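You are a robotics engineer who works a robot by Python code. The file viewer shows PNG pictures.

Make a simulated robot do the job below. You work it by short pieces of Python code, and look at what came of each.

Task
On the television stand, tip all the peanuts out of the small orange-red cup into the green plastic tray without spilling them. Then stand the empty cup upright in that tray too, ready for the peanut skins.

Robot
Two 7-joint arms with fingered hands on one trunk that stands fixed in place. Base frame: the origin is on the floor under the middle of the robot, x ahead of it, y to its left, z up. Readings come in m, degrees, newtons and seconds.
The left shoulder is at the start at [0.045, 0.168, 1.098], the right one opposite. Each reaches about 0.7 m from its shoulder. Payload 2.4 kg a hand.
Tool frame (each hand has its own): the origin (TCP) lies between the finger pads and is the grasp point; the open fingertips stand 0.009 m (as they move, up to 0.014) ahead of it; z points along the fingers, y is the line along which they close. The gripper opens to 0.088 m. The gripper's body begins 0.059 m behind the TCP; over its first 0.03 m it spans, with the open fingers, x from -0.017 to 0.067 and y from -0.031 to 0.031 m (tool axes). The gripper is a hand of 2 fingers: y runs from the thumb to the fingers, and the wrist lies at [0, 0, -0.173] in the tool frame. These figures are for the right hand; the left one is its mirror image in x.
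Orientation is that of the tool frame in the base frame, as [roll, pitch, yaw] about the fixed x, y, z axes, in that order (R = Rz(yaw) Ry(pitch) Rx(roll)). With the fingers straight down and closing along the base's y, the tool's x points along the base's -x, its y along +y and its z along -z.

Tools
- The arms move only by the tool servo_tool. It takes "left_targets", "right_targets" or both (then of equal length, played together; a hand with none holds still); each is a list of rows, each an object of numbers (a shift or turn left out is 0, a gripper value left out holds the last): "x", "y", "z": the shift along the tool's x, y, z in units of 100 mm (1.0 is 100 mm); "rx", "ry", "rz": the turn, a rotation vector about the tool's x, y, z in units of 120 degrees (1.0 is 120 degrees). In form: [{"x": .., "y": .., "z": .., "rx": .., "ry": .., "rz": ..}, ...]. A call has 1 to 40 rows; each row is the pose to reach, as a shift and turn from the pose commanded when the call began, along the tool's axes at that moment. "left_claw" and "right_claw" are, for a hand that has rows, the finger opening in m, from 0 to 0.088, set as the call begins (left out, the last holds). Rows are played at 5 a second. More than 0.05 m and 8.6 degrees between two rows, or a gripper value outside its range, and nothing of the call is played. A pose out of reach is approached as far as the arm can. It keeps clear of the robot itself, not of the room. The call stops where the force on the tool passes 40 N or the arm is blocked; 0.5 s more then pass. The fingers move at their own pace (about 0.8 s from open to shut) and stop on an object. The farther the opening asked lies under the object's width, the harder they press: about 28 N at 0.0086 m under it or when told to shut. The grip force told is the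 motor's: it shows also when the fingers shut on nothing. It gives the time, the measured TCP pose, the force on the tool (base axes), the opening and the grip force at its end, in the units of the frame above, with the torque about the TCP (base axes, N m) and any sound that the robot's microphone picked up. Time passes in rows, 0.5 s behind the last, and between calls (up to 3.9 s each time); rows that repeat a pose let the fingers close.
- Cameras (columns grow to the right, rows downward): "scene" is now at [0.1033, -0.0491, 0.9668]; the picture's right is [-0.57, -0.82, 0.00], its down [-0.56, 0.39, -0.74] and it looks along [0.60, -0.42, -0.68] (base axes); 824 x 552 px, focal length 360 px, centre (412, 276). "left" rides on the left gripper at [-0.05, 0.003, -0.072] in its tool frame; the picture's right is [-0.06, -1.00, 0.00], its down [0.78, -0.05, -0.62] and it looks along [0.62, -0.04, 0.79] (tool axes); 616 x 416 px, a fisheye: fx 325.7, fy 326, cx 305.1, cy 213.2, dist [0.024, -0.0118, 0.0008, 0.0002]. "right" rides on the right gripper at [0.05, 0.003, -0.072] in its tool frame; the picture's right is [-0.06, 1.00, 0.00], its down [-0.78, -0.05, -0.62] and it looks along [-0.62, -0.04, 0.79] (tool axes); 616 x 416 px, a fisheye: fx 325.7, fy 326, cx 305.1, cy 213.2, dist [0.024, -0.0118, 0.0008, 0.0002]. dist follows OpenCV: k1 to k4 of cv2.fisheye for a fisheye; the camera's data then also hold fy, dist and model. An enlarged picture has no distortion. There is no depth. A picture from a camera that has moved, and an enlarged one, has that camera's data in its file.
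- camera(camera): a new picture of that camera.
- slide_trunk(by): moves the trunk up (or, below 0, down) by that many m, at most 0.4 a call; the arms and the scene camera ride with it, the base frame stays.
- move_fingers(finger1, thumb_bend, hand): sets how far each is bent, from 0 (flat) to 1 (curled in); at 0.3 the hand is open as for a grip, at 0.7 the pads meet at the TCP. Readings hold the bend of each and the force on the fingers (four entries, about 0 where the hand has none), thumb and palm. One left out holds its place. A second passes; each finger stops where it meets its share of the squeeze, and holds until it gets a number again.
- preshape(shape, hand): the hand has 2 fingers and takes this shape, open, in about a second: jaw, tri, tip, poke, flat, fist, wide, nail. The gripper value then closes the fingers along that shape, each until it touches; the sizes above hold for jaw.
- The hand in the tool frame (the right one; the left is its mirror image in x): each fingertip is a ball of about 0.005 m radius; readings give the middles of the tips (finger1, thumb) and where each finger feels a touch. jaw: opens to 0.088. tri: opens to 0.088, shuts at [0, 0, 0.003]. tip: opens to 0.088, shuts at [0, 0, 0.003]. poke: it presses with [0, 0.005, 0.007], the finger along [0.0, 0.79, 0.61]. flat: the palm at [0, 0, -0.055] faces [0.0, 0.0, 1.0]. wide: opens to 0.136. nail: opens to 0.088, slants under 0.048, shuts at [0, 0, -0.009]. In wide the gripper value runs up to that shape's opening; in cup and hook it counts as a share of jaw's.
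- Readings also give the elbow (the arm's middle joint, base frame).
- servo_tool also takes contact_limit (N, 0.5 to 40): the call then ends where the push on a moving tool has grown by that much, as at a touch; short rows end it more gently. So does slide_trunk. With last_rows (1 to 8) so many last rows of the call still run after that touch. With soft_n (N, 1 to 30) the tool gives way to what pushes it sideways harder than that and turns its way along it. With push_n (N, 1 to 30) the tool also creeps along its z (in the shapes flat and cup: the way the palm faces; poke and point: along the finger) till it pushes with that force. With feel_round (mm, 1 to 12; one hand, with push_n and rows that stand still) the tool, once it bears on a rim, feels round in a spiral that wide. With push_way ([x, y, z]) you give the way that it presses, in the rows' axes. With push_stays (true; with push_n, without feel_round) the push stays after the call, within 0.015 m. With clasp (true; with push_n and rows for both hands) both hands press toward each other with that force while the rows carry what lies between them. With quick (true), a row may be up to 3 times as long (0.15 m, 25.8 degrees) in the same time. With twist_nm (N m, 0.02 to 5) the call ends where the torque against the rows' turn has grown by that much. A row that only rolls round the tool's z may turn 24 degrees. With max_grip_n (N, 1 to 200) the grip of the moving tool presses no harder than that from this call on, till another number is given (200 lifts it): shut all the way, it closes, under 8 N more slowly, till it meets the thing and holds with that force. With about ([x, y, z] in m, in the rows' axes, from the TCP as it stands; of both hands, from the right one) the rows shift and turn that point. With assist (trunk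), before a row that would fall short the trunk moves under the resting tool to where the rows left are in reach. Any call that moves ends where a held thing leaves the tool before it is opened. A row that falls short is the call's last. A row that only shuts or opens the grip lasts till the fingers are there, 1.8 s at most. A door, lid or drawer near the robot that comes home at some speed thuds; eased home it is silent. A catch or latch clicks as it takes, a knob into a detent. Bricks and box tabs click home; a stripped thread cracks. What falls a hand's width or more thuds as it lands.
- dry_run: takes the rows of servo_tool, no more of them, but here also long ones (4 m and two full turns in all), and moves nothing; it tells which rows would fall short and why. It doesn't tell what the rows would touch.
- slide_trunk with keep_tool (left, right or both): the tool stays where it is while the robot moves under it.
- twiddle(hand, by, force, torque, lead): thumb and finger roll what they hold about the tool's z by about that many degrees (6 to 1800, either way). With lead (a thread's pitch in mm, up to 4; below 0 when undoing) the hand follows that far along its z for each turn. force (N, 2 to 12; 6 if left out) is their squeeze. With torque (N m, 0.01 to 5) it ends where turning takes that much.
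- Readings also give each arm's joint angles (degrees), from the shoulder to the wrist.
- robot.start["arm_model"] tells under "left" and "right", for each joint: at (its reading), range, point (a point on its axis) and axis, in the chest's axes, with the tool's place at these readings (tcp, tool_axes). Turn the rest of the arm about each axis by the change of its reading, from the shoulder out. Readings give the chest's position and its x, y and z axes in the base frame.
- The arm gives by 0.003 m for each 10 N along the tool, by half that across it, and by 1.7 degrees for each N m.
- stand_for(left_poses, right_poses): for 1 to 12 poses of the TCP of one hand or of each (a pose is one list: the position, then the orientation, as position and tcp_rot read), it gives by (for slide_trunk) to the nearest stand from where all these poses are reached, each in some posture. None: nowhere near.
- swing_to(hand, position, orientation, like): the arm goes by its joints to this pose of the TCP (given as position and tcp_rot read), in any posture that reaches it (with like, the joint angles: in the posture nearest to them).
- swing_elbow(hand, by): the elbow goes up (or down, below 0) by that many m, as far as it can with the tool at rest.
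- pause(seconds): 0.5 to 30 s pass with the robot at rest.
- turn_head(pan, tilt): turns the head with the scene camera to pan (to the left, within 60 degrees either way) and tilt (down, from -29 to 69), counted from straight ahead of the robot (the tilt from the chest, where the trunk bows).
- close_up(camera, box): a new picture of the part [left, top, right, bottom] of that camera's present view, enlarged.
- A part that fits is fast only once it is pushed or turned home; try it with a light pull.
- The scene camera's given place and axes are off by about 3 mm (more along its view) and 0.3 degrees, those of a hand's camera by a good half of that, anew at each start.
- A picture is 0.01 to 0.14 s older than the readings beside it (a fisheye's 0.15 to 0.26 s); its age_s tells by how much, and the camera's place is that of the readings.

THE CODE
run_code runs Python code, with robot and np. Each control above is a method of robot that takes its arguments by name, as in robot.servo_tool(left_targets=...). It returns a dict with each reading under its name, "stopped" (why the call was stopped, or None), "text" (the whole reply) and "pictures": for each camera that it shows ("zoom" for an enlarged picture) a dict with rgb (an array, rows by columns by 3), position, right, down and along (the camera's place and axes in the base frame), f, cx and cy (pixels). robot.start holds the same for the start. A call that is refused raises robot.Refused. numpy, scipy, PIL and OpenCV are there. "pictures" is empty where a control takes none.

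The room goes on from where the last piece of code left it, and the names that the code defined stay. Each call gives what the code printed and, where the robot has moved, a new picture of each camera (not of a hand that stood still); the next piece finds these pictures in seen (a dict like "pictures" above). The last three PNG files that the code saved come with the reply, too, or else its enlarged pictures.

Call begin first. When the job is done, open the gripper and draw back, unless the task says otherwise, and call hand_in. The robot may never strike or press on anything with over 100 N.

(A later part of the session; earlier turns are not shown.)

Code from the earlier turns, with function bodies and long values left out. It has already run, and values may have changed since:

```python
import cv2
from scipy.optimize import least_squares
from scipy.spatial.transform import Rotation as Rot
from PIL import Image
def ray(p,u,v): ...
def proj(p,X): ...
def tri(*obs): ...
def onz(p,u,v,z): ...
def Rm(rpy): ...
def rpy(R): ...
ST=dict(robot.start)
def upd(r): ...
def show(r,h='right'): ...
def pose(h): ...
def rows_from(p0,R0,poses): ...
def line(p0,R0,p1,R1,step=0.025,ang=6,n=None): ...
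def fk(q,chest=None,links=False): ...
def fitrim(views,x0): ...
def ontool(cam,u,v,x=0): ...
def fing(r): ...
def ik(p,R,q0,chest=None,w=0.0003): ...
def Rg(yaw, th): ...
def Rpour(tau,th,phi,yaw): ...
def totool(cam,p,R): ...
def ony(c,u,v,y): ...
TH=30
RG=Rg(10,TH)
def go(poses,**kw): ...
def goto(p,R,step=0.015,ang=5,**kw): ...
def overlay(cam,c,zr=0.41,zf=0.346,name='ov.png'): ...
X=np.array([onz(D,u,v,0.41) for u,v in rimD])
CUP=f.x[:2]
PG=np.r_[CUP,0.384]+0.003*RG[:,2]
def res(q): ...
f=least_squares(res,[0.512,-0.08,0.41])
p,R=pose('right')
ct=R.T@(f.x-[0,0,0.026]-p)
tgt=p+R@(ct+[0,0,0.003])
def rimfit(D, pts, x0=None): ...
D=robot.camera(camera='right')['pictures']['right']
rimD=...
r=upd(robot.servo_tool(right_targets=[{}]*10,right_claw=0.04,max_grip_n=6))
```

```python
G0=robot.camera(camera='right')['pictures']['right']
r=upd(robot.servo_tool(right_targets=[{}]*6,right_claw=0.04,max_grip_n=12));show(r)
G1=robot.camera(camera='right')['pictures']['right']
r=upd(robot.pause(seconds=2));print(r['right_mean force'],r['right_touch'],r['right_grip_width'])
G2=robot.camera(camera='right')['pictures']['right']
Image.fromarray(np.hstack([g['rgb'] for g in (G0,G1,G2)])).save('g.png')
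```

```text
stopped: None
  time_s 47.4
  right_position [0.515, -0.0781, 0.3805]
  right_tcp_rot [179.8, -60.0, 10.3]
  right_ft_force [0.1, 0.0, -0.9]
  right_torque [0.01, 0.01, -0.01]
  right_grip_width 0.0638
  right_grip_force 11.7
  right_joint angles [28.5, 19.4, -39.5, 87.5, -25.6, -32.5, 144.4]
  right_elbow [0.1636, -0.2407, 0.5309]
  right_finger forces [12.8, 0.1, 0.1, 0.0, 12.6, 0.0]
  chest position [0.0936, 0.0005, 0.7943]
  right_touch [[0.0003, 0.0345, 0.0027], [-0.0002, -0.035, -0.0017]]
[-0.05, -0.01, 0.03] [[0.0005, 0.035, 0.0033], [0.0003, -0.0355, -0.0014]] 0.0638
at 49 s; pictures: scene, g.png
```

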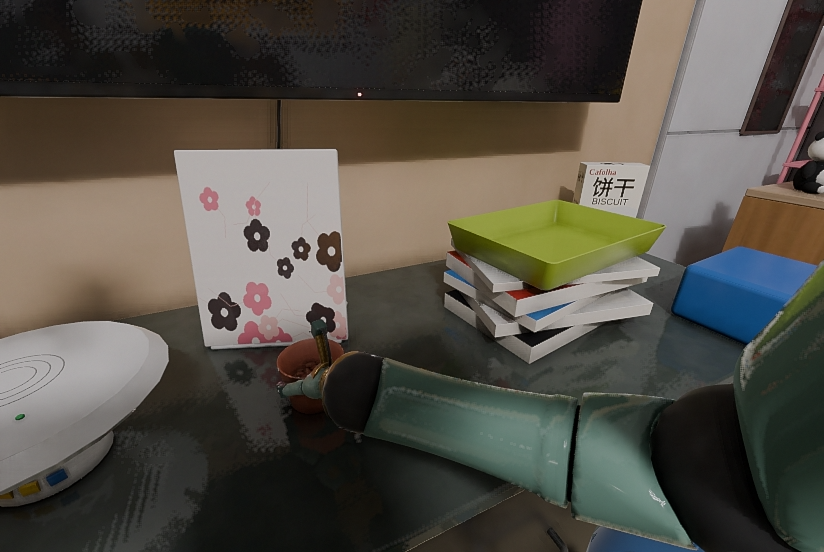

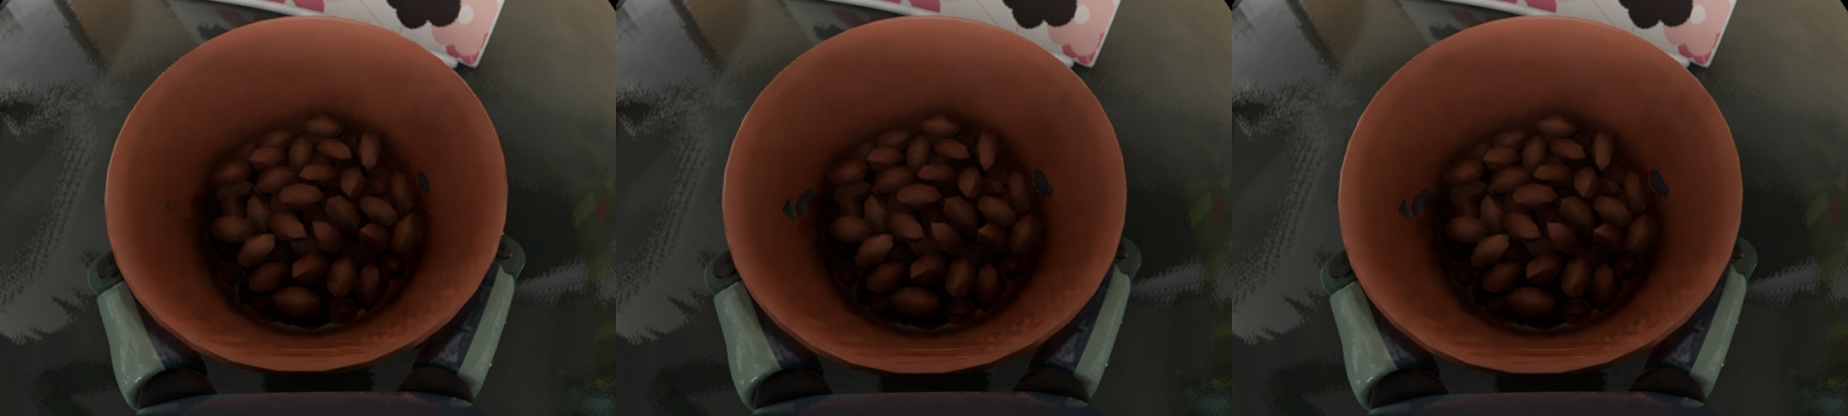

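```python
p,R=pose('right');PGR=(p.copy(),R.copy())
r=goto(p+[0,0,0.02],R,step=0.004)
r=upd(robot.pause(seconds=3));print(r['right_mean force'],r['right_touch'],r['right_grip_width'],r['right_torque'])
G3=robot.camera(camera='right')['pictures']['right']
Image.fromarray(np.hstack([g['rgb'] for g in (G2,G3)])).resize((1848,624)).save('g.png')
```

```text
stopped: None
  time_s 50.9
  right_position [0.5142, -0.0781, 0.4014]
  right_tcp_rot [179.8, -60.0, 10.3]
  right_ft_force [-0.1, -0.3, -2.0]
  right_torque [0.0, -0.01, -0.02]
  right_grip_width 0.0638
  right_grip_force 11.9
  right_joint angles [29.5, 22.1, -41.0, 93.0, -22.1, -37.0, 143.2]
  right_elbow [0.1699, -0.253, 0.5336]
  right_finger forces [12.8, 0.1, 0.0, 0.0, 12.6, 0.1]
  chest position [0.0936, 0.0005, 0.7944]
  right_touch [[0.0001, 0.0345, 0.002], [0.0006, -0.0348, -0.0024]]
[0.22, 0.14, -1.15] [[-0.0002, 0.0359, 0.0034], [0.0004, -0.0349, -0.0025]] 0.0638 [-0.02, 0.02, 0.04]
at 54 s; pictures: scene, right, g.png
```

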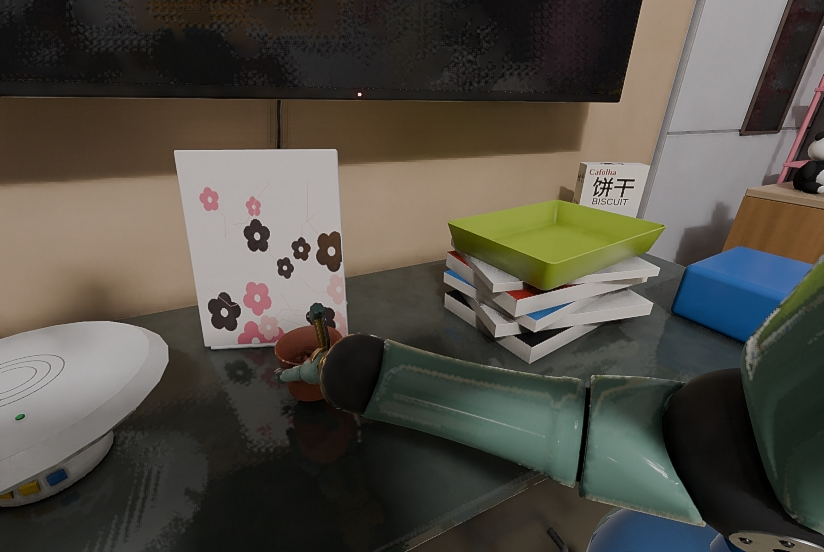

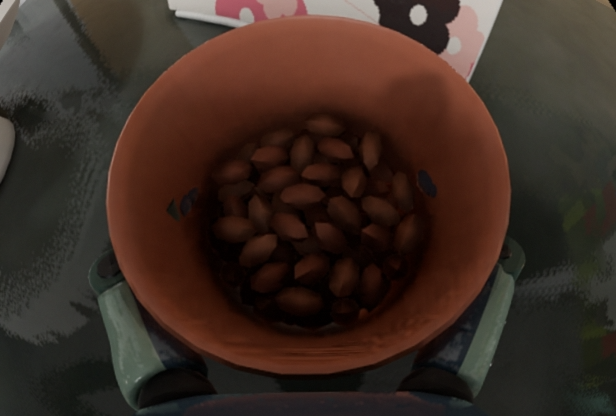

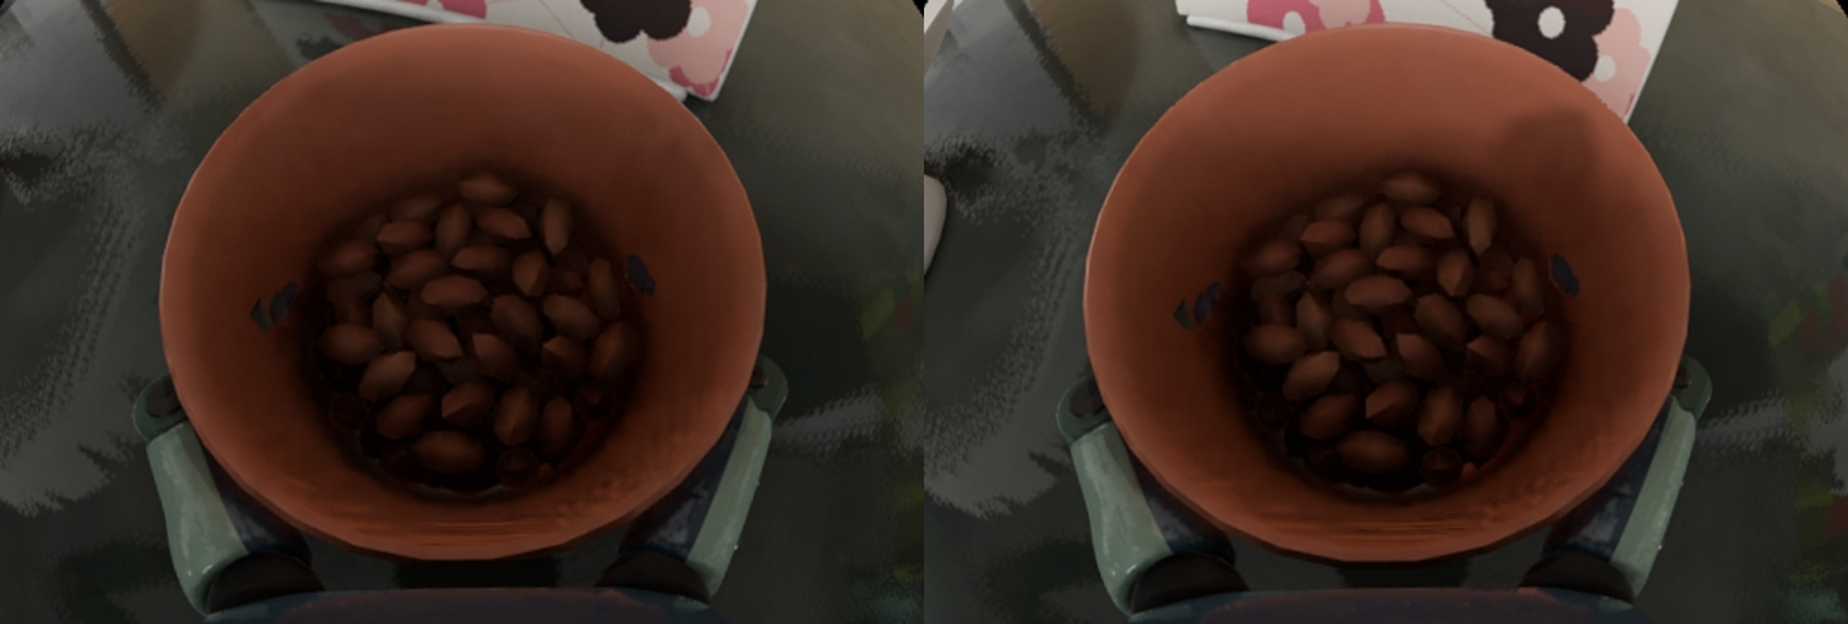

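```python
def smooth(p0,R0,p1,R1,n):
    w=Rot.from_matrix(R0.T@R1).as_rotvec();t=np.arange(1,n+1)/n;t=t*t*(3-2*t)
    return [(p0+(np.array(p1)-p0)*s,R0@Rot.from_rotvec(w*s).as_matrix()) for s in t]
p,R=pose('right')
r=go(smooth(p,R,[0.51,-0.20,0.59],Rg(-12,TH),24))
r=upd(robot.turn_head(pan=-42,tilt=18))
```

```text
stopped: None
  time_s 59.0
  right_position [0.5118, -0.202, 0.5911]
  right_tcp_rot [179.8, -60.1, -11.7]
  right_ft_force [-0.1, -0.7, -1.3]
  right_torque [-0.02, -0.01, 0.01]
  right_grip_width 0.0636
  right_grip_force 12.1
  right_joint angles [34.9, 36.2, -23.5, 128.7, -2.4, -80.0, 138.2]
  right_elbow [0.1859, -0.3188, 0.575]
  right_finger forces [12.4, 0.0, 0.1, 0.0, 12.2, 0.0]
  chest position [0.0937, 0.0002, 0.7944]
  right_touch [[-0.0005, 0.0343, 0.0033], [0.0003, -0.0347, -0.0017]]
at 60 s; pictures: scene, right
```

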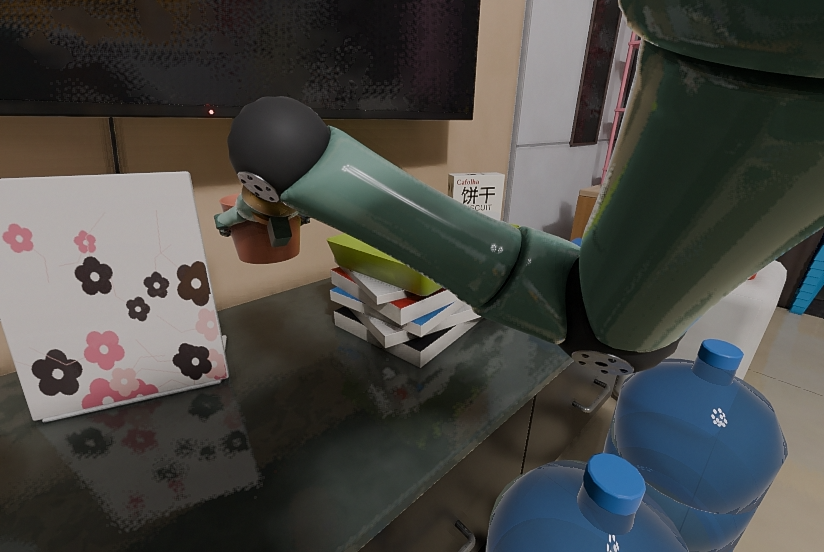

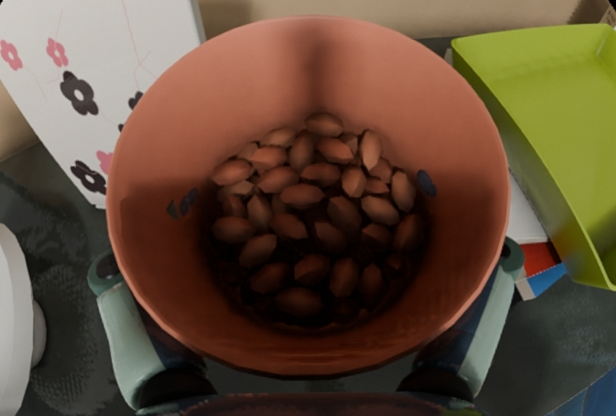

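```python
p,R=pose('right')
r=go(smooth(p,R,[0.555,-0.50,0.595],Rg(-35,TH),26))
TRAY=np.array([[0.4377,-0.3762,0.515],[0.6529,-0.3485,0.515],[0.6913,-0.6359,0.515],[0.4792,-0.6674,0.515]])
def trayov(cam,name='ov.png',pts=None,sc=1):
    im=cam['rgb'].copy()
    for i in range(4):
        X=TRAY[i]+np.linspace(0,1,20)[:,None]*(TRAY[(i+1)%4]-TRAY[i])
        for u,v in proj(cam,X): cv2.circle(im,(int(round(u)),int(round(v))),1,(255,0,255),-1)
    if pts is not None:
        for u,v in proj(cam,pts): cv2.circle(im,(int(round(u)),int(round(v))),2,(0,255,255),-1)
    Image.fromarray(im).resize((im.shape[1]*sc,im.shape[0]*sc)).save(name)
trayov(robot.close_up(camera='scene',box=[300,130,570,310])['pictures']['zoom'])
```

```text
stopped: None
  time_s 66.6
  right_position [0.5518, -0.4987, 0.5934]
  right_tcp_rot [-180.0, -59.8, -35.3]
  right_ft_force [-0.6, 0.0, -1.7]
  right_torque [0.03, -0.02, -0.01]
  right_grip_width 0.0638
  right_grip_force 11.8
  right_joint angles [37.6, 53.9, -2.2, 87.1, 16.8, -54.1, 132.4]
  right_elbow [0.18, -0.386, 0.6402]
  right_finger forces [12.6, 0.0, 0.0, 0.0, 12.1, 0.0]
  chest position [0.0935, 0.0001, 0.7937]
  right_touch [[0.001, 0.0352, 0.0033], [0.0001, -0.0351, -0.0021]]
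at 67 s; pictures: scene, right, ov.png
```

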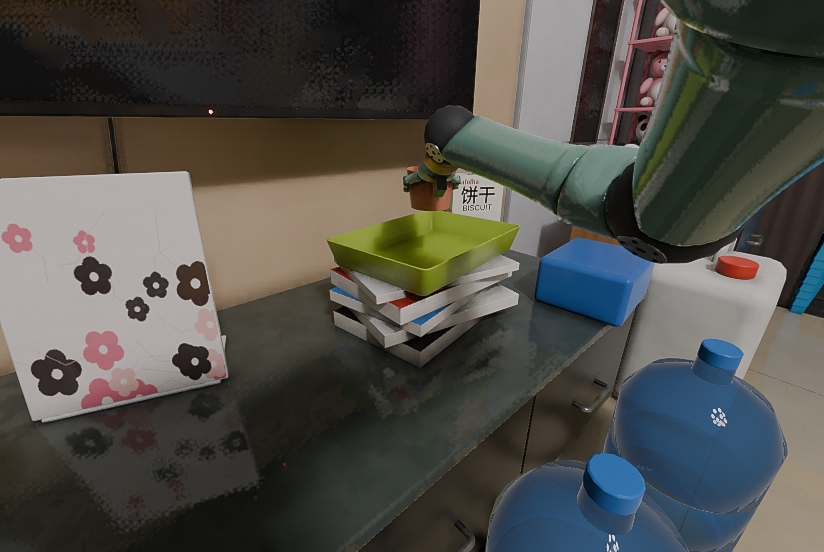

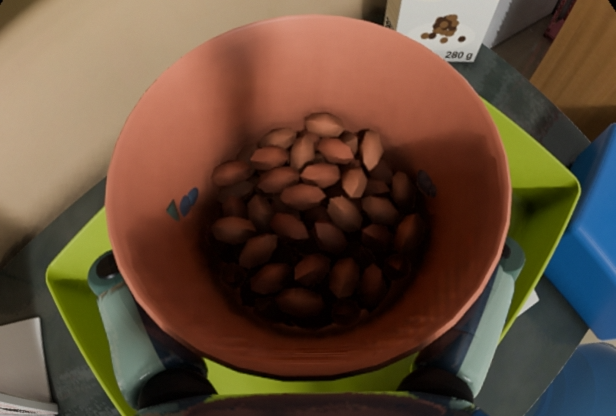

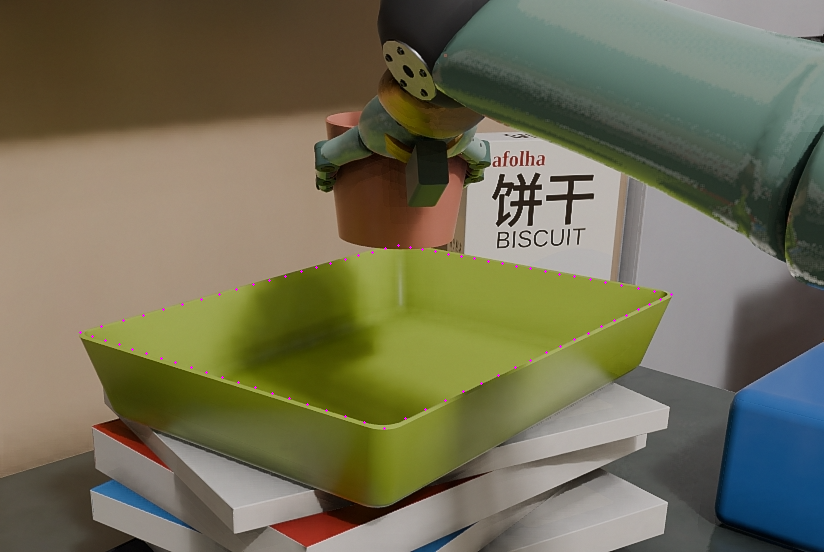

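```python
NC=np.array([np.cos(np.radians(30)),0,-np.sin(np.radians(30))]);FC=np.array([np.sin(np.radians(30)),0,np.cos(np.radians(30))]);LC=np.array([0,-1.,0])
RIMC=np.array([0.0245,0.001,-0.016]);FOOTC=RIMC-0.064*NC
a=np.linspace(0,2*np.pi,24,endpoint=False)
circ=lambda c,r,u,v:c+r*(np.cos(a)[:,None]*u+np.sin(a)[:,None]*v)
CUPH=np.vstack([circ(RIMC,0.040,FC,LC),circ(FOOTC,0.0325,FC,LC)])
import itertools
box=lambda xs,ys,zs:np.array(list(itertools.product(xs,ys,zs)))
ex,ey=np.eye(3)[:2]
HAND=np.vstack([box([-.01,.01],[-.053,.053],[-.035,-.012,.009]),box([.03,.067],[-.012,.014],[-.064,-.09,-.105]),box([-.04],[-.011,.011],[-.066,-.083,-.102])]+[circ(np.array([0,0,z]),rr,ex,ey) for z,rr in[(-.058,.031),(-.09,.031),(-.12,.034),(-.15,.038),(-.175,.04),(-.2,.035)]])
TC=TRAY.mean(0);TU=(TRAY[1]+TRAY[2]-TRAY[0]-TRAY[3]);TU/=np.linalg.norm(TU);TV=np.cross([0,0,1],TU)
HU=np.abs((TRAY-TC)@TU).mean();HV=np.abs((TRAY-TC)@TV).mean();print(TC,TU,TV,HU,HV)
def ground(X,m=0.03):
    d=X-TC;ins=(np.abs(d@TU)<HU-m)&(np.abs(d@TV)<HV-m)
    return np.where(ins,0.469,0.515)
def clear(p,R,pts): 
    X=p+pts@R.T;return (X[:,2]-ground(X)).min()
PHI=50;YAW=-35
LIP=RIMC+0.04*(np.cos(np.radians(PHI))*FC+np.sin(np.radians(PHI))*LC)
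LXY=(TC+0.008*TU+0.0*TV)[:2]
qq=np.array(ST['right_joint angles'])
for tau in range(0,151,10):
    R_,C=Rpour(tau,30,PHI,YAW)
    p_=np.r_[LXY,0.55]-R_@LIP
    ch,cc=clear(p_,R_,HAND),clear(p_,R_,CUPH)
    zl=0.55-min(ch-0.02,cc-0.025)
    p_[2]+=zl-0.55
    qq,e=ik(p_,R_,qq);L=fk(qq,links=True)[2];d=C[:,2]
    print(tau,'lipz',round(zl,3),'tcp',p_,'dir',round(np.degrees(np.arctan2(d[1],d[0]))),np.round(qq),round(e,4),'wrist',L[5])
```

```text
[ 0.5653 -0.507   0.515 ] [0.9905 0.1372 0.    ] [-0.1372  0.9905  0.    ] 0.1078453551387356 0.1460226657860365
0 lipz 0.566 tcp [ 0.5365 -0.5164  0.5366] dir 0 [ 32.  51.  -1.  79.  14. -42. 133.] 0.0 wrist [ 0.4137 -0.4304  0.6232]
10 lipz 0.556 tcp [ 0.5333 -0.5212  0.5336] dir 20 [ 35.  56.  -7.  77.  24. -46. 122.] 0.0 wrist [ 0.4188 -0.441   0.6356]
20 lipz 0.577 tcp [ 0.5326 -0.5273  0.563 ] dir 27 [ 41.  62. -11.  77.  34. -53. 107.] 0.0 wrist [ 0.4261 -0.4527  0.6773]
30 lipz 0.565 tcp [ 0.5348 -0.5342  0.5588] dir 36 [ 47.  62. -16.  71.  40. -54.  90.] 0.0 wrist [ 0.4352 -0.4644  0.6819]
40 lipz 0.538 tcp [ 0.5402 -0.5409  0.5403] dir 46 [ 53.  60. -21.  64.  43. -52.  71.] 0.0 wrist [ 0.445  -0.4742  0.6686]
50 lipz 0.529 tcp [ 0.5483 -0.5457  0.5398] dir 57 [ 58.  59. -26.  58.  44. -51.  54.] 0.0 wrist [ 0.4541 -0.4798  0.6693]
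60 lipz 0.519 tcp [ 0.5572 -0.5473  0.5379] dir 68 [ 61.  58. -29.  55.  44. -48.  39.] 0.0 wrist [ 0.4606 -0.4797  0.6646]
70 lipz 0.509 tcp [ 0.5652 -0.5456  0.5346] dir 78 [ 62.  58. -33.  54.  42. -44.  29.] 0.0 wrist [ 0.4632 -0.4742  0.6548]
80 lipz 0.504 tcp [ 0.5712 -0.5413  0.5364] dir 86 [ 61.  59. -35.  57.  37. -39.  25.] 0.0 wrist [ 0.4617 -0.4646  0.6463]
90 lipz 0.5 tcp [ 0.5748 -0.5351  0.5378] dir 92 [ 58.  59. -37.  61.  27. -35.  26.] 0.0 wrist [ 0.457  -0.4526  0.6342]
100 lipz 0.495 tcp [ 0.5763 -0.5278  0.5378] dir 97 [ 53.  59. -35.  64.  13. -33.  31.] 0.0 wrist [ 0.4505 -0.4397  0.6177]
110 lipz 0.494 tcp [ 0.5762 -0.52    0.5397] dir 100 [ 48.  57. -31.  67.  -4. -32.  36.] 0.0 wrist [ 0.4435 -0.427   0.6007]
120 lipz 0.494 tcp [ 0.5751 -0.5118  0.5416] dir 102 [ 44.  55. -27.  69. -23. -31.  43.] 0.0 wrist [ 0.4371 -0.4153  0.5818]
130 lipz 0.509 tcp [ 0.5733 -0.5037  0.5568] dir 103 [ 41.  54. -26.  71. -38. -34.  47.] 0.0 wrist [ 0.4323 -0.4049  0.575 ]
140 lipz 0.532 tcp [ 0.5713 -0.4956  0.5794] dir 103 [ 40.  54. -26.  74. -49. -38.  49.] 0.0 wrist [ 0.4296 -0.3963  0.575 ]
150 lipz 0.557 tcp [ 0.5697 -0.4878  0.6013] dir 103 [ 40.  54. -27.  75. -59. -43.  50.] 0.0 wrist [ 0.4296 -0.3896  0.5745]
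at 67 s; pictures: none, as the robot has not moved
```

```python
LXY=(TC+0.006*TU+0.015*TV)[:2]
def ppose(tau,dz=0):
    R_,C=Rpour(tau,30,PHI,YAW)
    zl=np.interp(tau,[0,30,50,60,70,80,90,100,110,120,130,140,150],[0.620,0.578,0.548,0.535,0.523,0.515,0.510,0.507,0.506,0.509,0.522,0.543,0.566])
    return np.r_[LXY,zl+dz]-R_@LIP,R_
for t in range(0,151,10):
    p_,R_=ppose(t);print(t,round(clear(p_,R_,HAND),3),round(clear(p_,R_,CUPH),3),end=' | ')
p,R=pose('right')
allp=[ppose(t) for t in np.arange(0,141,4)]
print(robot.dry_run(right_targets=rows_from(p,R,allp))['text'])
r=go(line(p,R,*ppose(0),n=2)+[ppose(t) for t in np.arange(2.5,55.1,2.5)])
def look(name='ov.png'):
    z=robot.close_up(camera='scene',box=[315,150,535,300])['pictures']['zoom'];Image.fromarray(z['rgb']).save(name);return z
look()
```

```text
0 0.073 0.087 | 10 0.074 0.075 | 20 0.075 0.04 | 30 0.07 0.038 | 40 0.059 0.038 | 50 0.049 0.044 | 60 0.041 0.041 | 70 0.035 0.039 | 80 0.031 0.042 | 90 0.03 0.041 | 100 0.032 0.038 | 110 0.036 0.037 | 120 0.028 0.04 | 130 0.019 0.053 | 140 0.021 0.074 | 150 0.024 0.097 | every row is in reach
right fingertips at the last pose, as now bent (base frame): [[0.589, -0.456, 0.609], [0.553, -0.51, 0.571]]
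stopped: None
  time_s 71.8
  right_position [0.5493, -0.5312, 0.5551]
  right_tcp_rot [140.0, -13.6, 39.7]
  right_ft_force [1.6, -0.3, -1.7]
  right_torque [0.02, -0.01, 0.0]
  right_grip_width 0.0638
  right_grip_force 12.2
  right_joint angles [56.8, 62.1, -26.7, 66.3, 44.0, -54.3, 52.5]
  right_elbow [0.209, -0.4018, 0.6909]
  right_finger forces [12.2, 0.0, 0.1, 0.1, 12.6, 0.0]
  chest position [0.0935, -0.0001, 0.7939]
  right_touch [[0.0001, 0.0351, 0.003], [0.0002, -0.0357, -0.0025]]
at 72 s; pictures: scene, right, ov.png
```

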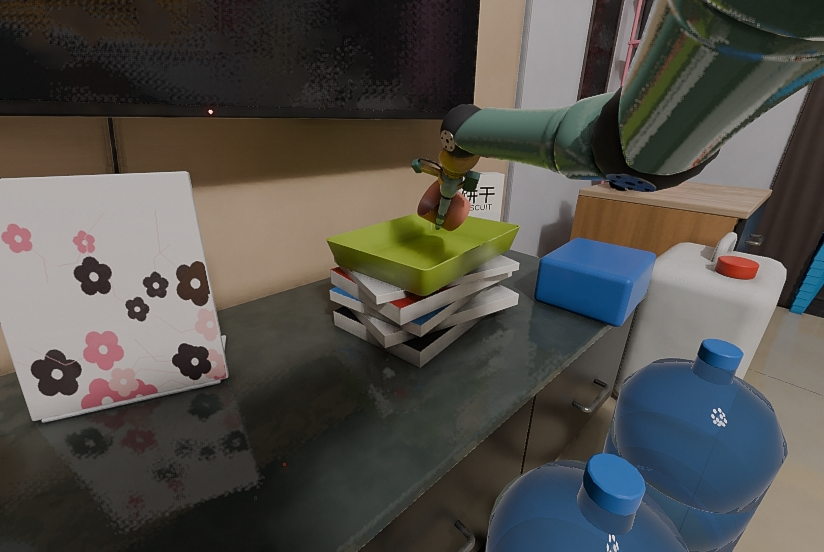

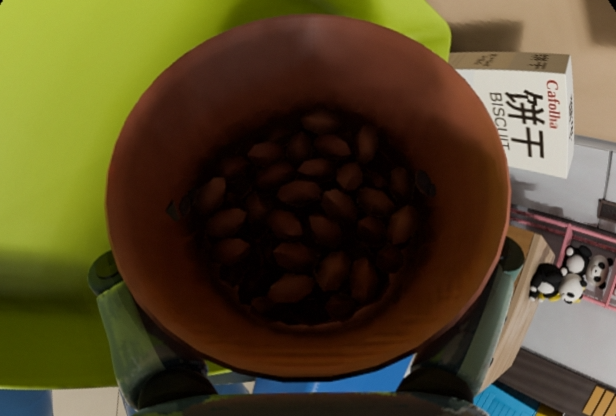

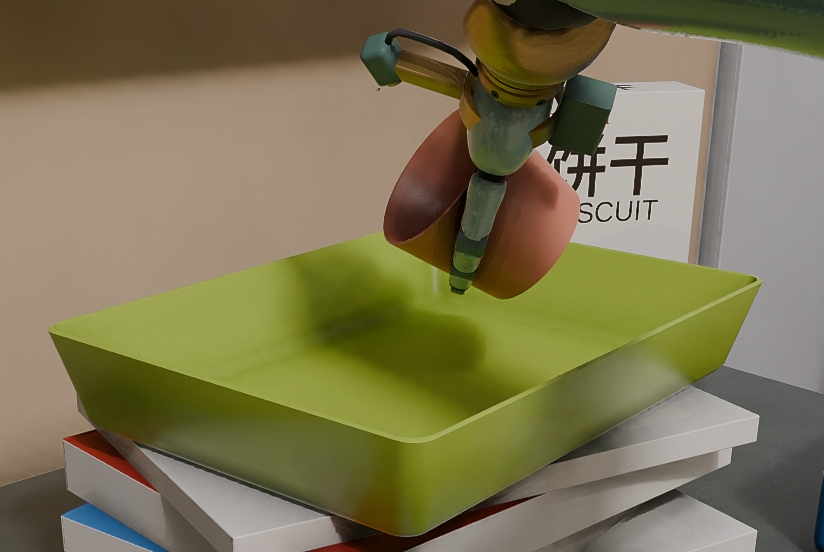

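```python
r=go([ppose(t) for t in np.arange(56,85.1,1.0)],contact_limit=8)
look()
```

```text
stopped: None
  time_s 78.5
  right_position [0.5706, -0.5255, 0.5485]
  right_tcp_rot [128.1, 13.9, 65.6]
  right_ft_force [0.0, 0.2, -1.7]
  right_torque [0.02, 0.01, -0.01]
  right_grip_width 0.0635
  right_grip_force 11.7
  right_joint angles [56.7, 61.8, -35.0, 67.5, 30.6, -42.0, 30.9]
  right_elbow [0.2096, -0.3999, 0.6834]
  right_finger forces [12.0, 0.1, 0.0, 0.1, 12.6, 0.1]
  chest position [0.0935, -0.0, 0.7939]
  right_touch [[-0.001, 0.0348, 0.003], [0.0005, -0.0353, -0.0026]]
at 79 s; pictures: scene, right, ov.png
```

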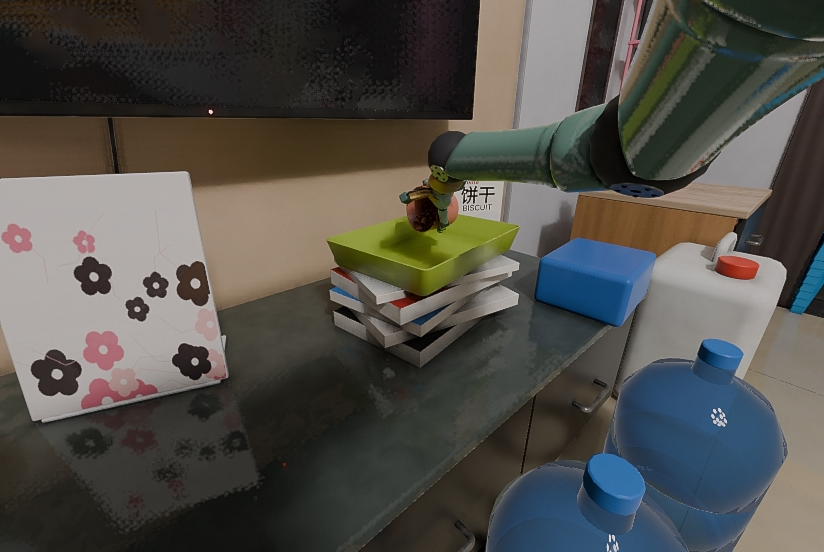

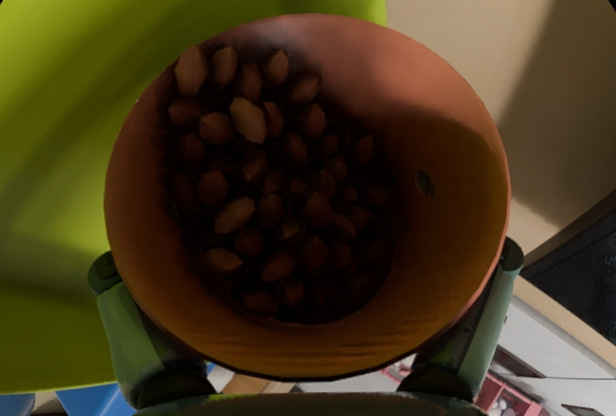

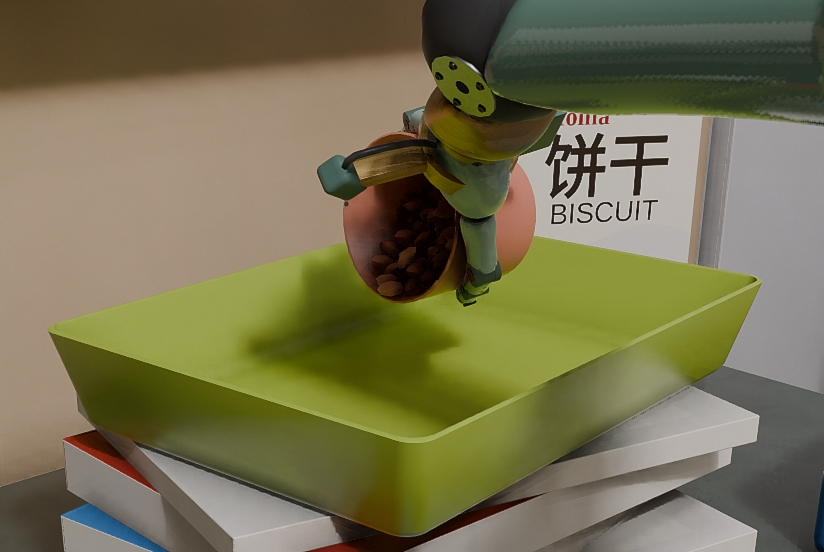

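```python
r=go([ppose(t) for t in np.arange(85.75,100.1,0.75)],contact_limit=8)
look()
```

```text
stopped: None
  time_s 83.7
  right_position [0.5721, -0.5135, 0.5506]
  right_tcp_rot [121.2, 28.1, 71.0]
  right_ft_force [-0.2, 0.2, -1.4]
  right_torque [0.05, 0.01, 0.0]
  right_grip_width 0.0635
  right_grip_force 12.3
  right_joint angles [52.1, 63.4, -37.7, 73.5, 11.6, -37.6, 37.2]
  right_elbow [0.1968, -0.3995, 0.6803]
  right_finger forces [12.0, 0.0, 0.0, 0.0, 12.5, 0.1]
  chest position [0.0934, 0.0002, 0.7948]
  right_touch [[-0.0005, 0.0355, 0.0033], [0.0, -0.0351, -0.0017]]
at 84 s; pictures: scene, right, ov.png
```

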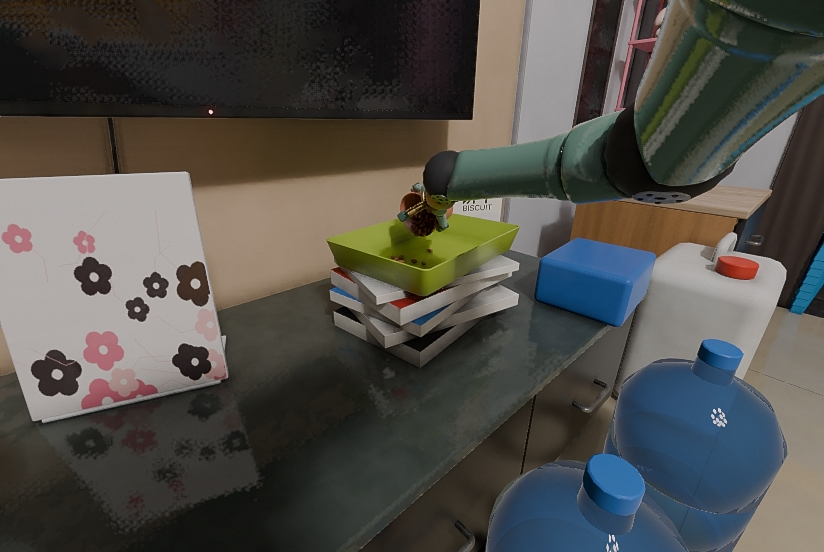

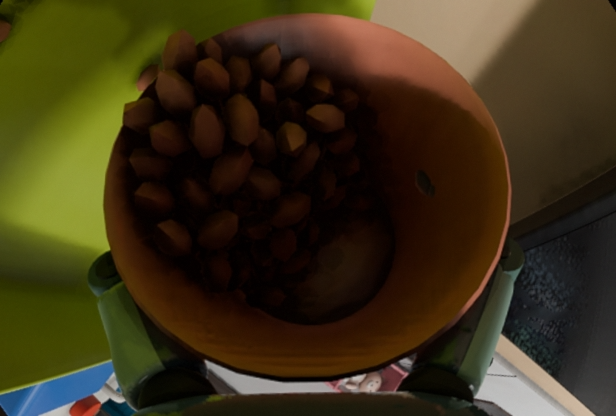

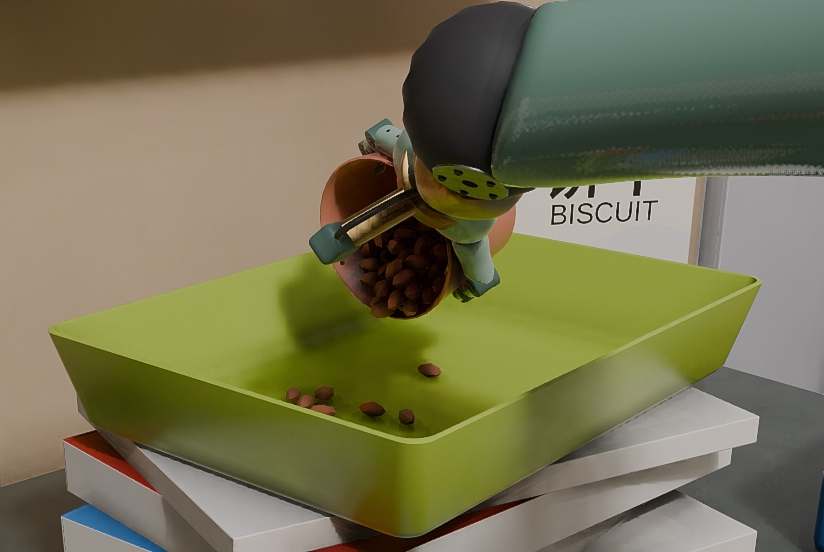

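```python
r=go([ppose(t,-0.003) for t in np.arange(100.5,116.1,0.5)],contact_limit=8)
look()
```

```text
stopped: None
  time_s 90.7
  right_position [0.5712, -0.5017, 0.5511]
  right_tcp_rot [112.2, 41.6, 70.1]
  right_ft_force [0.0, -0.2, 1.0]
  right_torque [0.02, -0.03, 0.0]
  right_grip_width 0.0635
  right_grip_force 12.0
  right_joint angles [45.5, 60.8, -34.5, 76.3, -13.6, -37.7, 45.0]
  right_elbow [0.1905, -0.3974, 0.667]
  right_finger forces [12.1, 0.0, 0.1, 0.0, 12.3, 0.1]
  chest position [0.0933, 0.0003, 0.7948]
  right_touch [[-0.0006, 0.0347, 0.0035], [-0.0013, -0.0353, -0.0031]]
at 91 s; pictures: scene, right, ov.png
```

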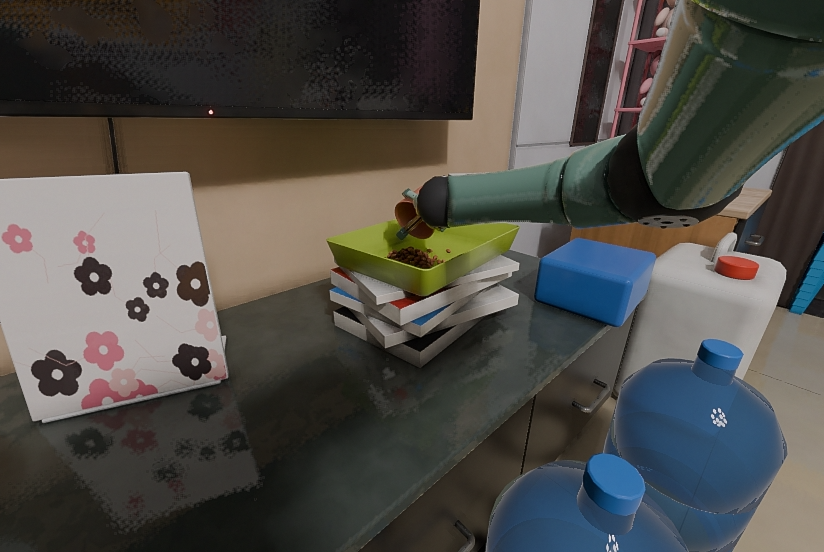

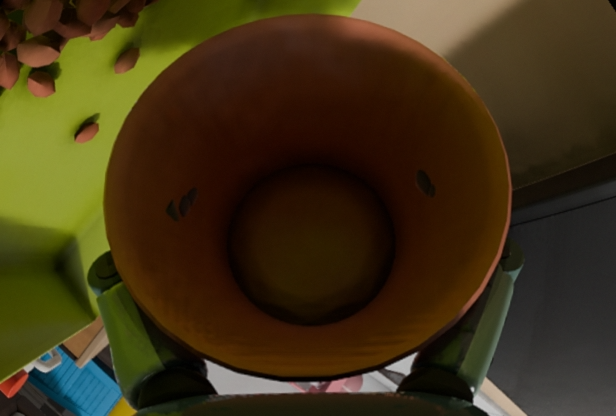

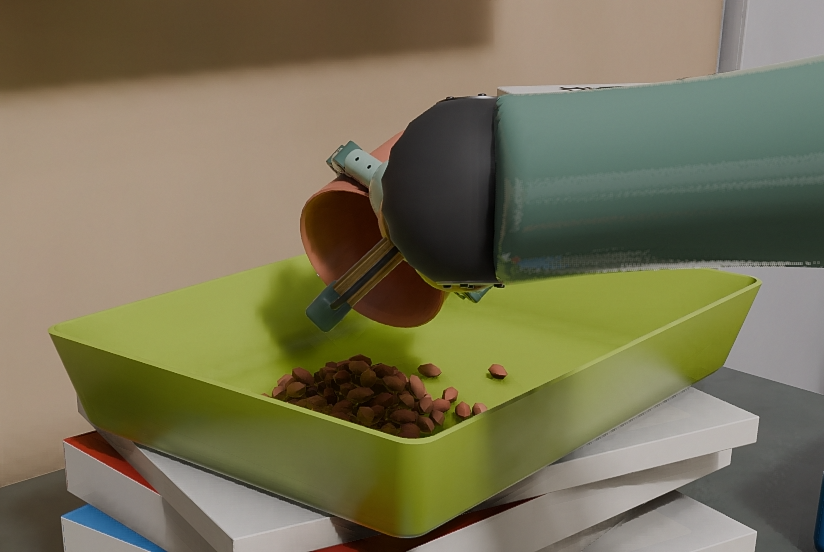

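```python
ts=np.linspace(116,0,30)[1:]
poses=[]
for t in ts:
    p_,R_=ppose(t);s=min(1,(116-t)/40);p_[2]=0.551+s*0.045;poses.append((p_,R_))
r=go(poses)
E1=look()
E2=robot.camera(camera='right')['pictures']['right']
```

```text
stopped: None
  time_s 96.9
  right_position [0.5327, -0.4987, 0.5956]
  right_tcp_rot [179.6, -60.1, -34.6]
  right_ft_force [-0.2, -0.4, -0.7]
  right_torque [-0.01, 0.02, -0.03]
  right_grip_width 0.0634
  right_grip_force 11.6
  right_joint angles [30.0, 60.6, -1.9, 92.6, 19.0, -53.1, 139.6]
  right_elbow [0.1559, -0.404, 0.6602]
  right_finger forces [12.2, 0.0, 0.0, 0.0, 12.0, 0.0]
  chest position [0.0933, 0.0002, 0.7944]
  right_touch [[-0.0002, 0.0355, 0.0027], [-0.0006, -0.0352, -0.0035]]
at 97 s; pictures: scene, right, ov.png
```

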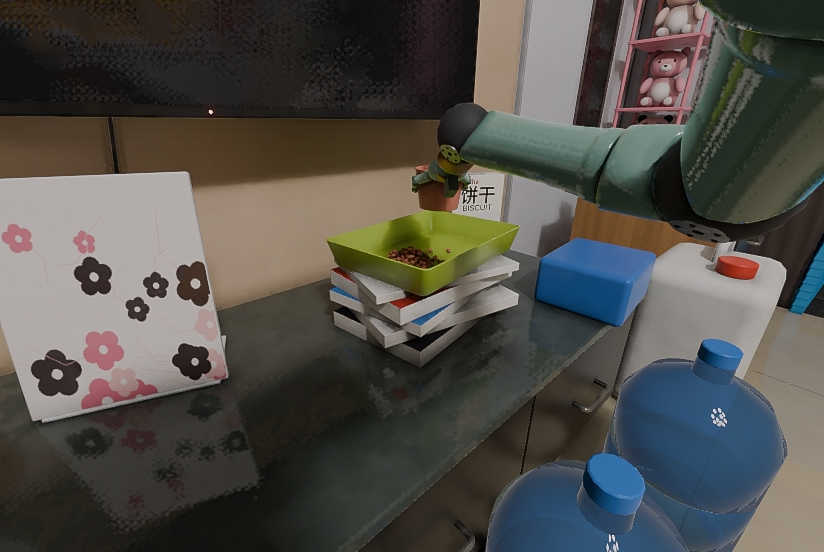

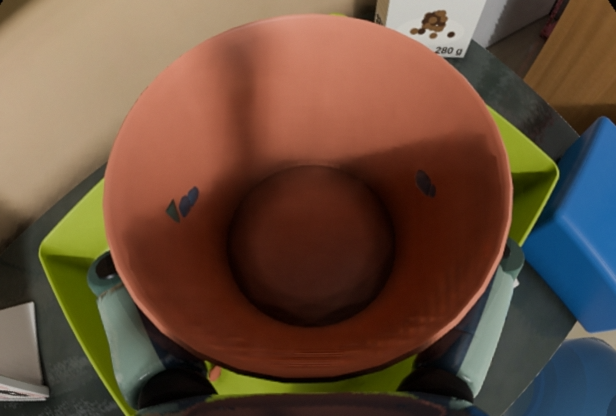

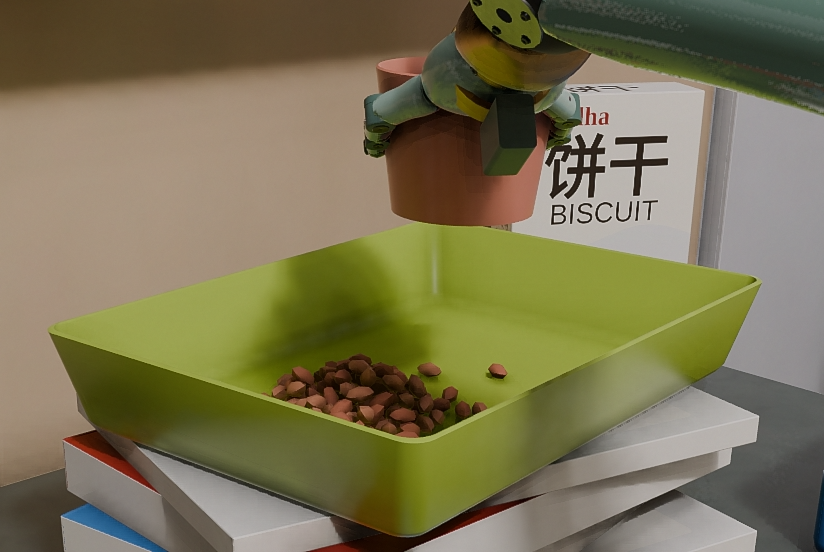

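```python
tr=lambda X:((X-TC)@TU,(X-TC)@TV)
for uv in [(429,370),(497,371),(480,409),(450,394),(360,362),(280,392)]:
    X=onz(E1,*uv,0.474);print(X,np.round(tr(X),3))
rimE=[(103,215),(112,155),(150,89),(215,37),(310,14),(400,32),(462,77),(502,140),(513,205),(497,270),(445,336),(380,369),(300,381),(220,367),(160,331),(118,275)]
print(rimfit(E2,rimE))
# edge based rim fit
def rimedges(D,c0):
    im=D['rgb'].astype(float);sc=(im[...,0]-im[...,1])/(im[...,0]+im[...,1]+10)
    from scipy.ndimage import map_coordinates,gaussian_filter
    sc=gaussian_filter(sc,1.0);pts=[]
    P=np.array(c0,float);cen=P.mean(0)
    ang=np.arctan2(*(P-cen).T[::-1]);rad=np.linalg.norm(P-cen,axis=1);o=np.argsort(ang)
    for t in np.linspace(-np.pi,np.pi,60,endpoint=False):
        r0=np.interp(t,ang[o],rad[o],period=2*np.pi);rs=np.arange(r0-12,r0+12,0.25)
        s=map_coordinates(sc,[cen[1]+rs*np.sin(t),cen[0]+rs*np.cos(t)],order=1);k=np.argmin(np.gradient(s))
        pts.append(cen+rs[k]*np.array([np.cos(t),np.sin(t)]))
    return pts
for nme,g in(('on table',G2),('now',E2)): print(nme,rimfit(g,rimedges(g,rimE)))
qq=np.array(ST['right_joint angles'])
for u,v in[(0,-0.075),(0.01,-0.075),(0,-0.08),(0.01,-0.08)]:
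  for yaw in(-40,-46):
    R_=Rg(yaw,30);c=TC+u*TU+v*TV;c[2]=0.469;p_=c-R_@FOOTC
    q_,e=ik(p_,R_,qq);print(u,v,yaw,p_,np.round(q_),round(e,4),round(clear(p_,R_,HAND),3))
```

```text
[ 0.5754 -0.5207  0.474 ] [ 0.008 -0.015]
[ 0.551  -0.5457  0.474 ] [-0.019 -0.036]
[ 0.5189 -0.4988  0.474 ] [-0.045  0.014]
[ 0.5429 -0.503   0.474 ] [-0.022  0.007]
[ 0.6086 -0.5027  0.474 ] [ 0.043 -0.002]
[ 0.6006 -0.4427  0.474 ] [0.044 0.059]
(array([ 0.025 ,  0.0019, -0.0181]), array([ 0.8646, -0.0085, -0.5025]), array([30.1651, -0.4888]), np.float64(0.0005788014556195181))
on table (array([-0.2336, -0.2876, -0.1449]), array([ 0.8246, -0.0531, -0.5633]), array([34.3361, -3.0411]), np.float64(2.4695079314795976e-11))
now (array([ 0.0257,  0.0023, -0.0183]), array([ 0.8687,  0.0103, -0.4953]), array([29.6905,  0.5902]), np.float64(0.001975807391861026))
0 -0.075 -40 [ 0.5774 -0.5816  0.5038] [ 63.  44. -16.  31.  19. -21. 118.] 0.0 -0.007
0 -0.075 -46 [ 0.5774 -0.5818  0.5038] [ 65.  41. -14.  30.   3. -25. 132.] 0.0 -0.007
0.01 -0.075 -40 [ 0.5873 -0.5802  0.5038] [ 71.  41. -16.  19.  22. -16. 110.] 0.0 -0.007
0.01 -0.075 -46 [ 0.5873 -0.5804  0.5038] [ 75.  38. -16.  15.   1. -17. 130.] 0.0 -0.007
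0 -0.08 -40 [ 0.5781 -0.5865  0.5038] [ 67.  43. -16.  25.  22. -18. 112.] 0.0 -0.024
0 -0.08 -46 [ 0.5781 -0.5867  0.5038] [ 68.  41. -14.  24.   4. -21. 130.] 0.0 -0.007
0.01 -0.08 -40 [ 0.588  -0.5851  0.5038] [ 75.  40. -17.  12.  28. -13. 102.] 0.0026 -0.024
0.01 -0.08 -46 [ 0.588  -0.5853  0.5038] [ 76.  38. -19.  12.   4. -16. 130.] 0.0033 -0.007
at 97 s; pictures: none, as the robot has not moved
```

```python
r=upd(robot.slide_trunk(by=-0.02));show(r)
RP=Rg(-44,30);SP=TC+0.002*TU-0.082*TV;SP[2]=0.469
FOOTC=np.array([0.025,0.002,-0.018])-0.064*NC
PP=SP-RP@FOOTC;print(PP)
p,R=pose('right')
print(robot.dry_run(right_targets=rows_from(p,R,line(p,R,PP+[0,0,0.06],RP)+line(PP+[0,0,0.06],RP,PP-[0,0,0.01],RP)))['text'])
r=go(smooth(p,R,PP+[0,0,0.06],RP,12))
z=robot.close_up(camera='scene',box=[345,170,535,310])['pictures']['zoom']
trayov(z,pts=circ(SP,0.0325,np.array([1,0,0]),np.array([0,1,0])))
```

```text
stopped: None
  time_s 97.8
  right_position [0.5322, -0.4999, 0.576]
  right_tcp_rot [179.6, -60.1, -34.5]
  right_ft_force [-0.4, 0.0, -0.6]
  right_torque [0.02, -0.04, 0.04]
  right_grip_width 0.0633
  right_grip_force 12.3
  right_joint angles [39.2, 30.1, 25.9, 93.9, 10.1, -62.4, 100.6]
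  right_elbow [0.2057, -0.3129, 0.5543]
  right_finger forces [12.2, 0.0, 0.0, 0.1, 11.8, 0.0]
  chest position [0.099, -0.0002, 0.7744]
  right_touch [[-0.0003, 0.0349, 0.0026], [-0.0004, -0.0346, -0.0028]]
[ 0.5821 -0.5887  0.5023]
every row is in reach
right fingertips at the last pose, as now bent (base frame): [[0.558, -0.618, 0.491], [0.61, -0.564, 0.491]]
stopped: None
  time_s 100.5
  right_position [0.5833, -0.5886, 0.5627]
  right_tcp_rot [179.1, -59.8, -43.1]
  right_ft_force [-0.3, -1.3, -0.4]
  right_torque [-0.01, 0.02, -0.02]
  right_grip_width 0.0632
  right_grip_force 11.9
  right_joint angles [63.2, 35.5, 20.0, 52.2, 1.6, -43.9, 100.5]
  right_elbow [0.2725, -0.3322, 0.6237]
  right_finger forces [11.9, 0.0, 0.0, 0.0, 11.8, 0.1]
  chest position [0.0992, -0.0004, 0.7745]
  right_touch [[0.0001, 0.0356, 0.0032], [-0.0001, -0.0352, -0.0027]]
at 100 s; pictures: scene, right, left, ov.png
```

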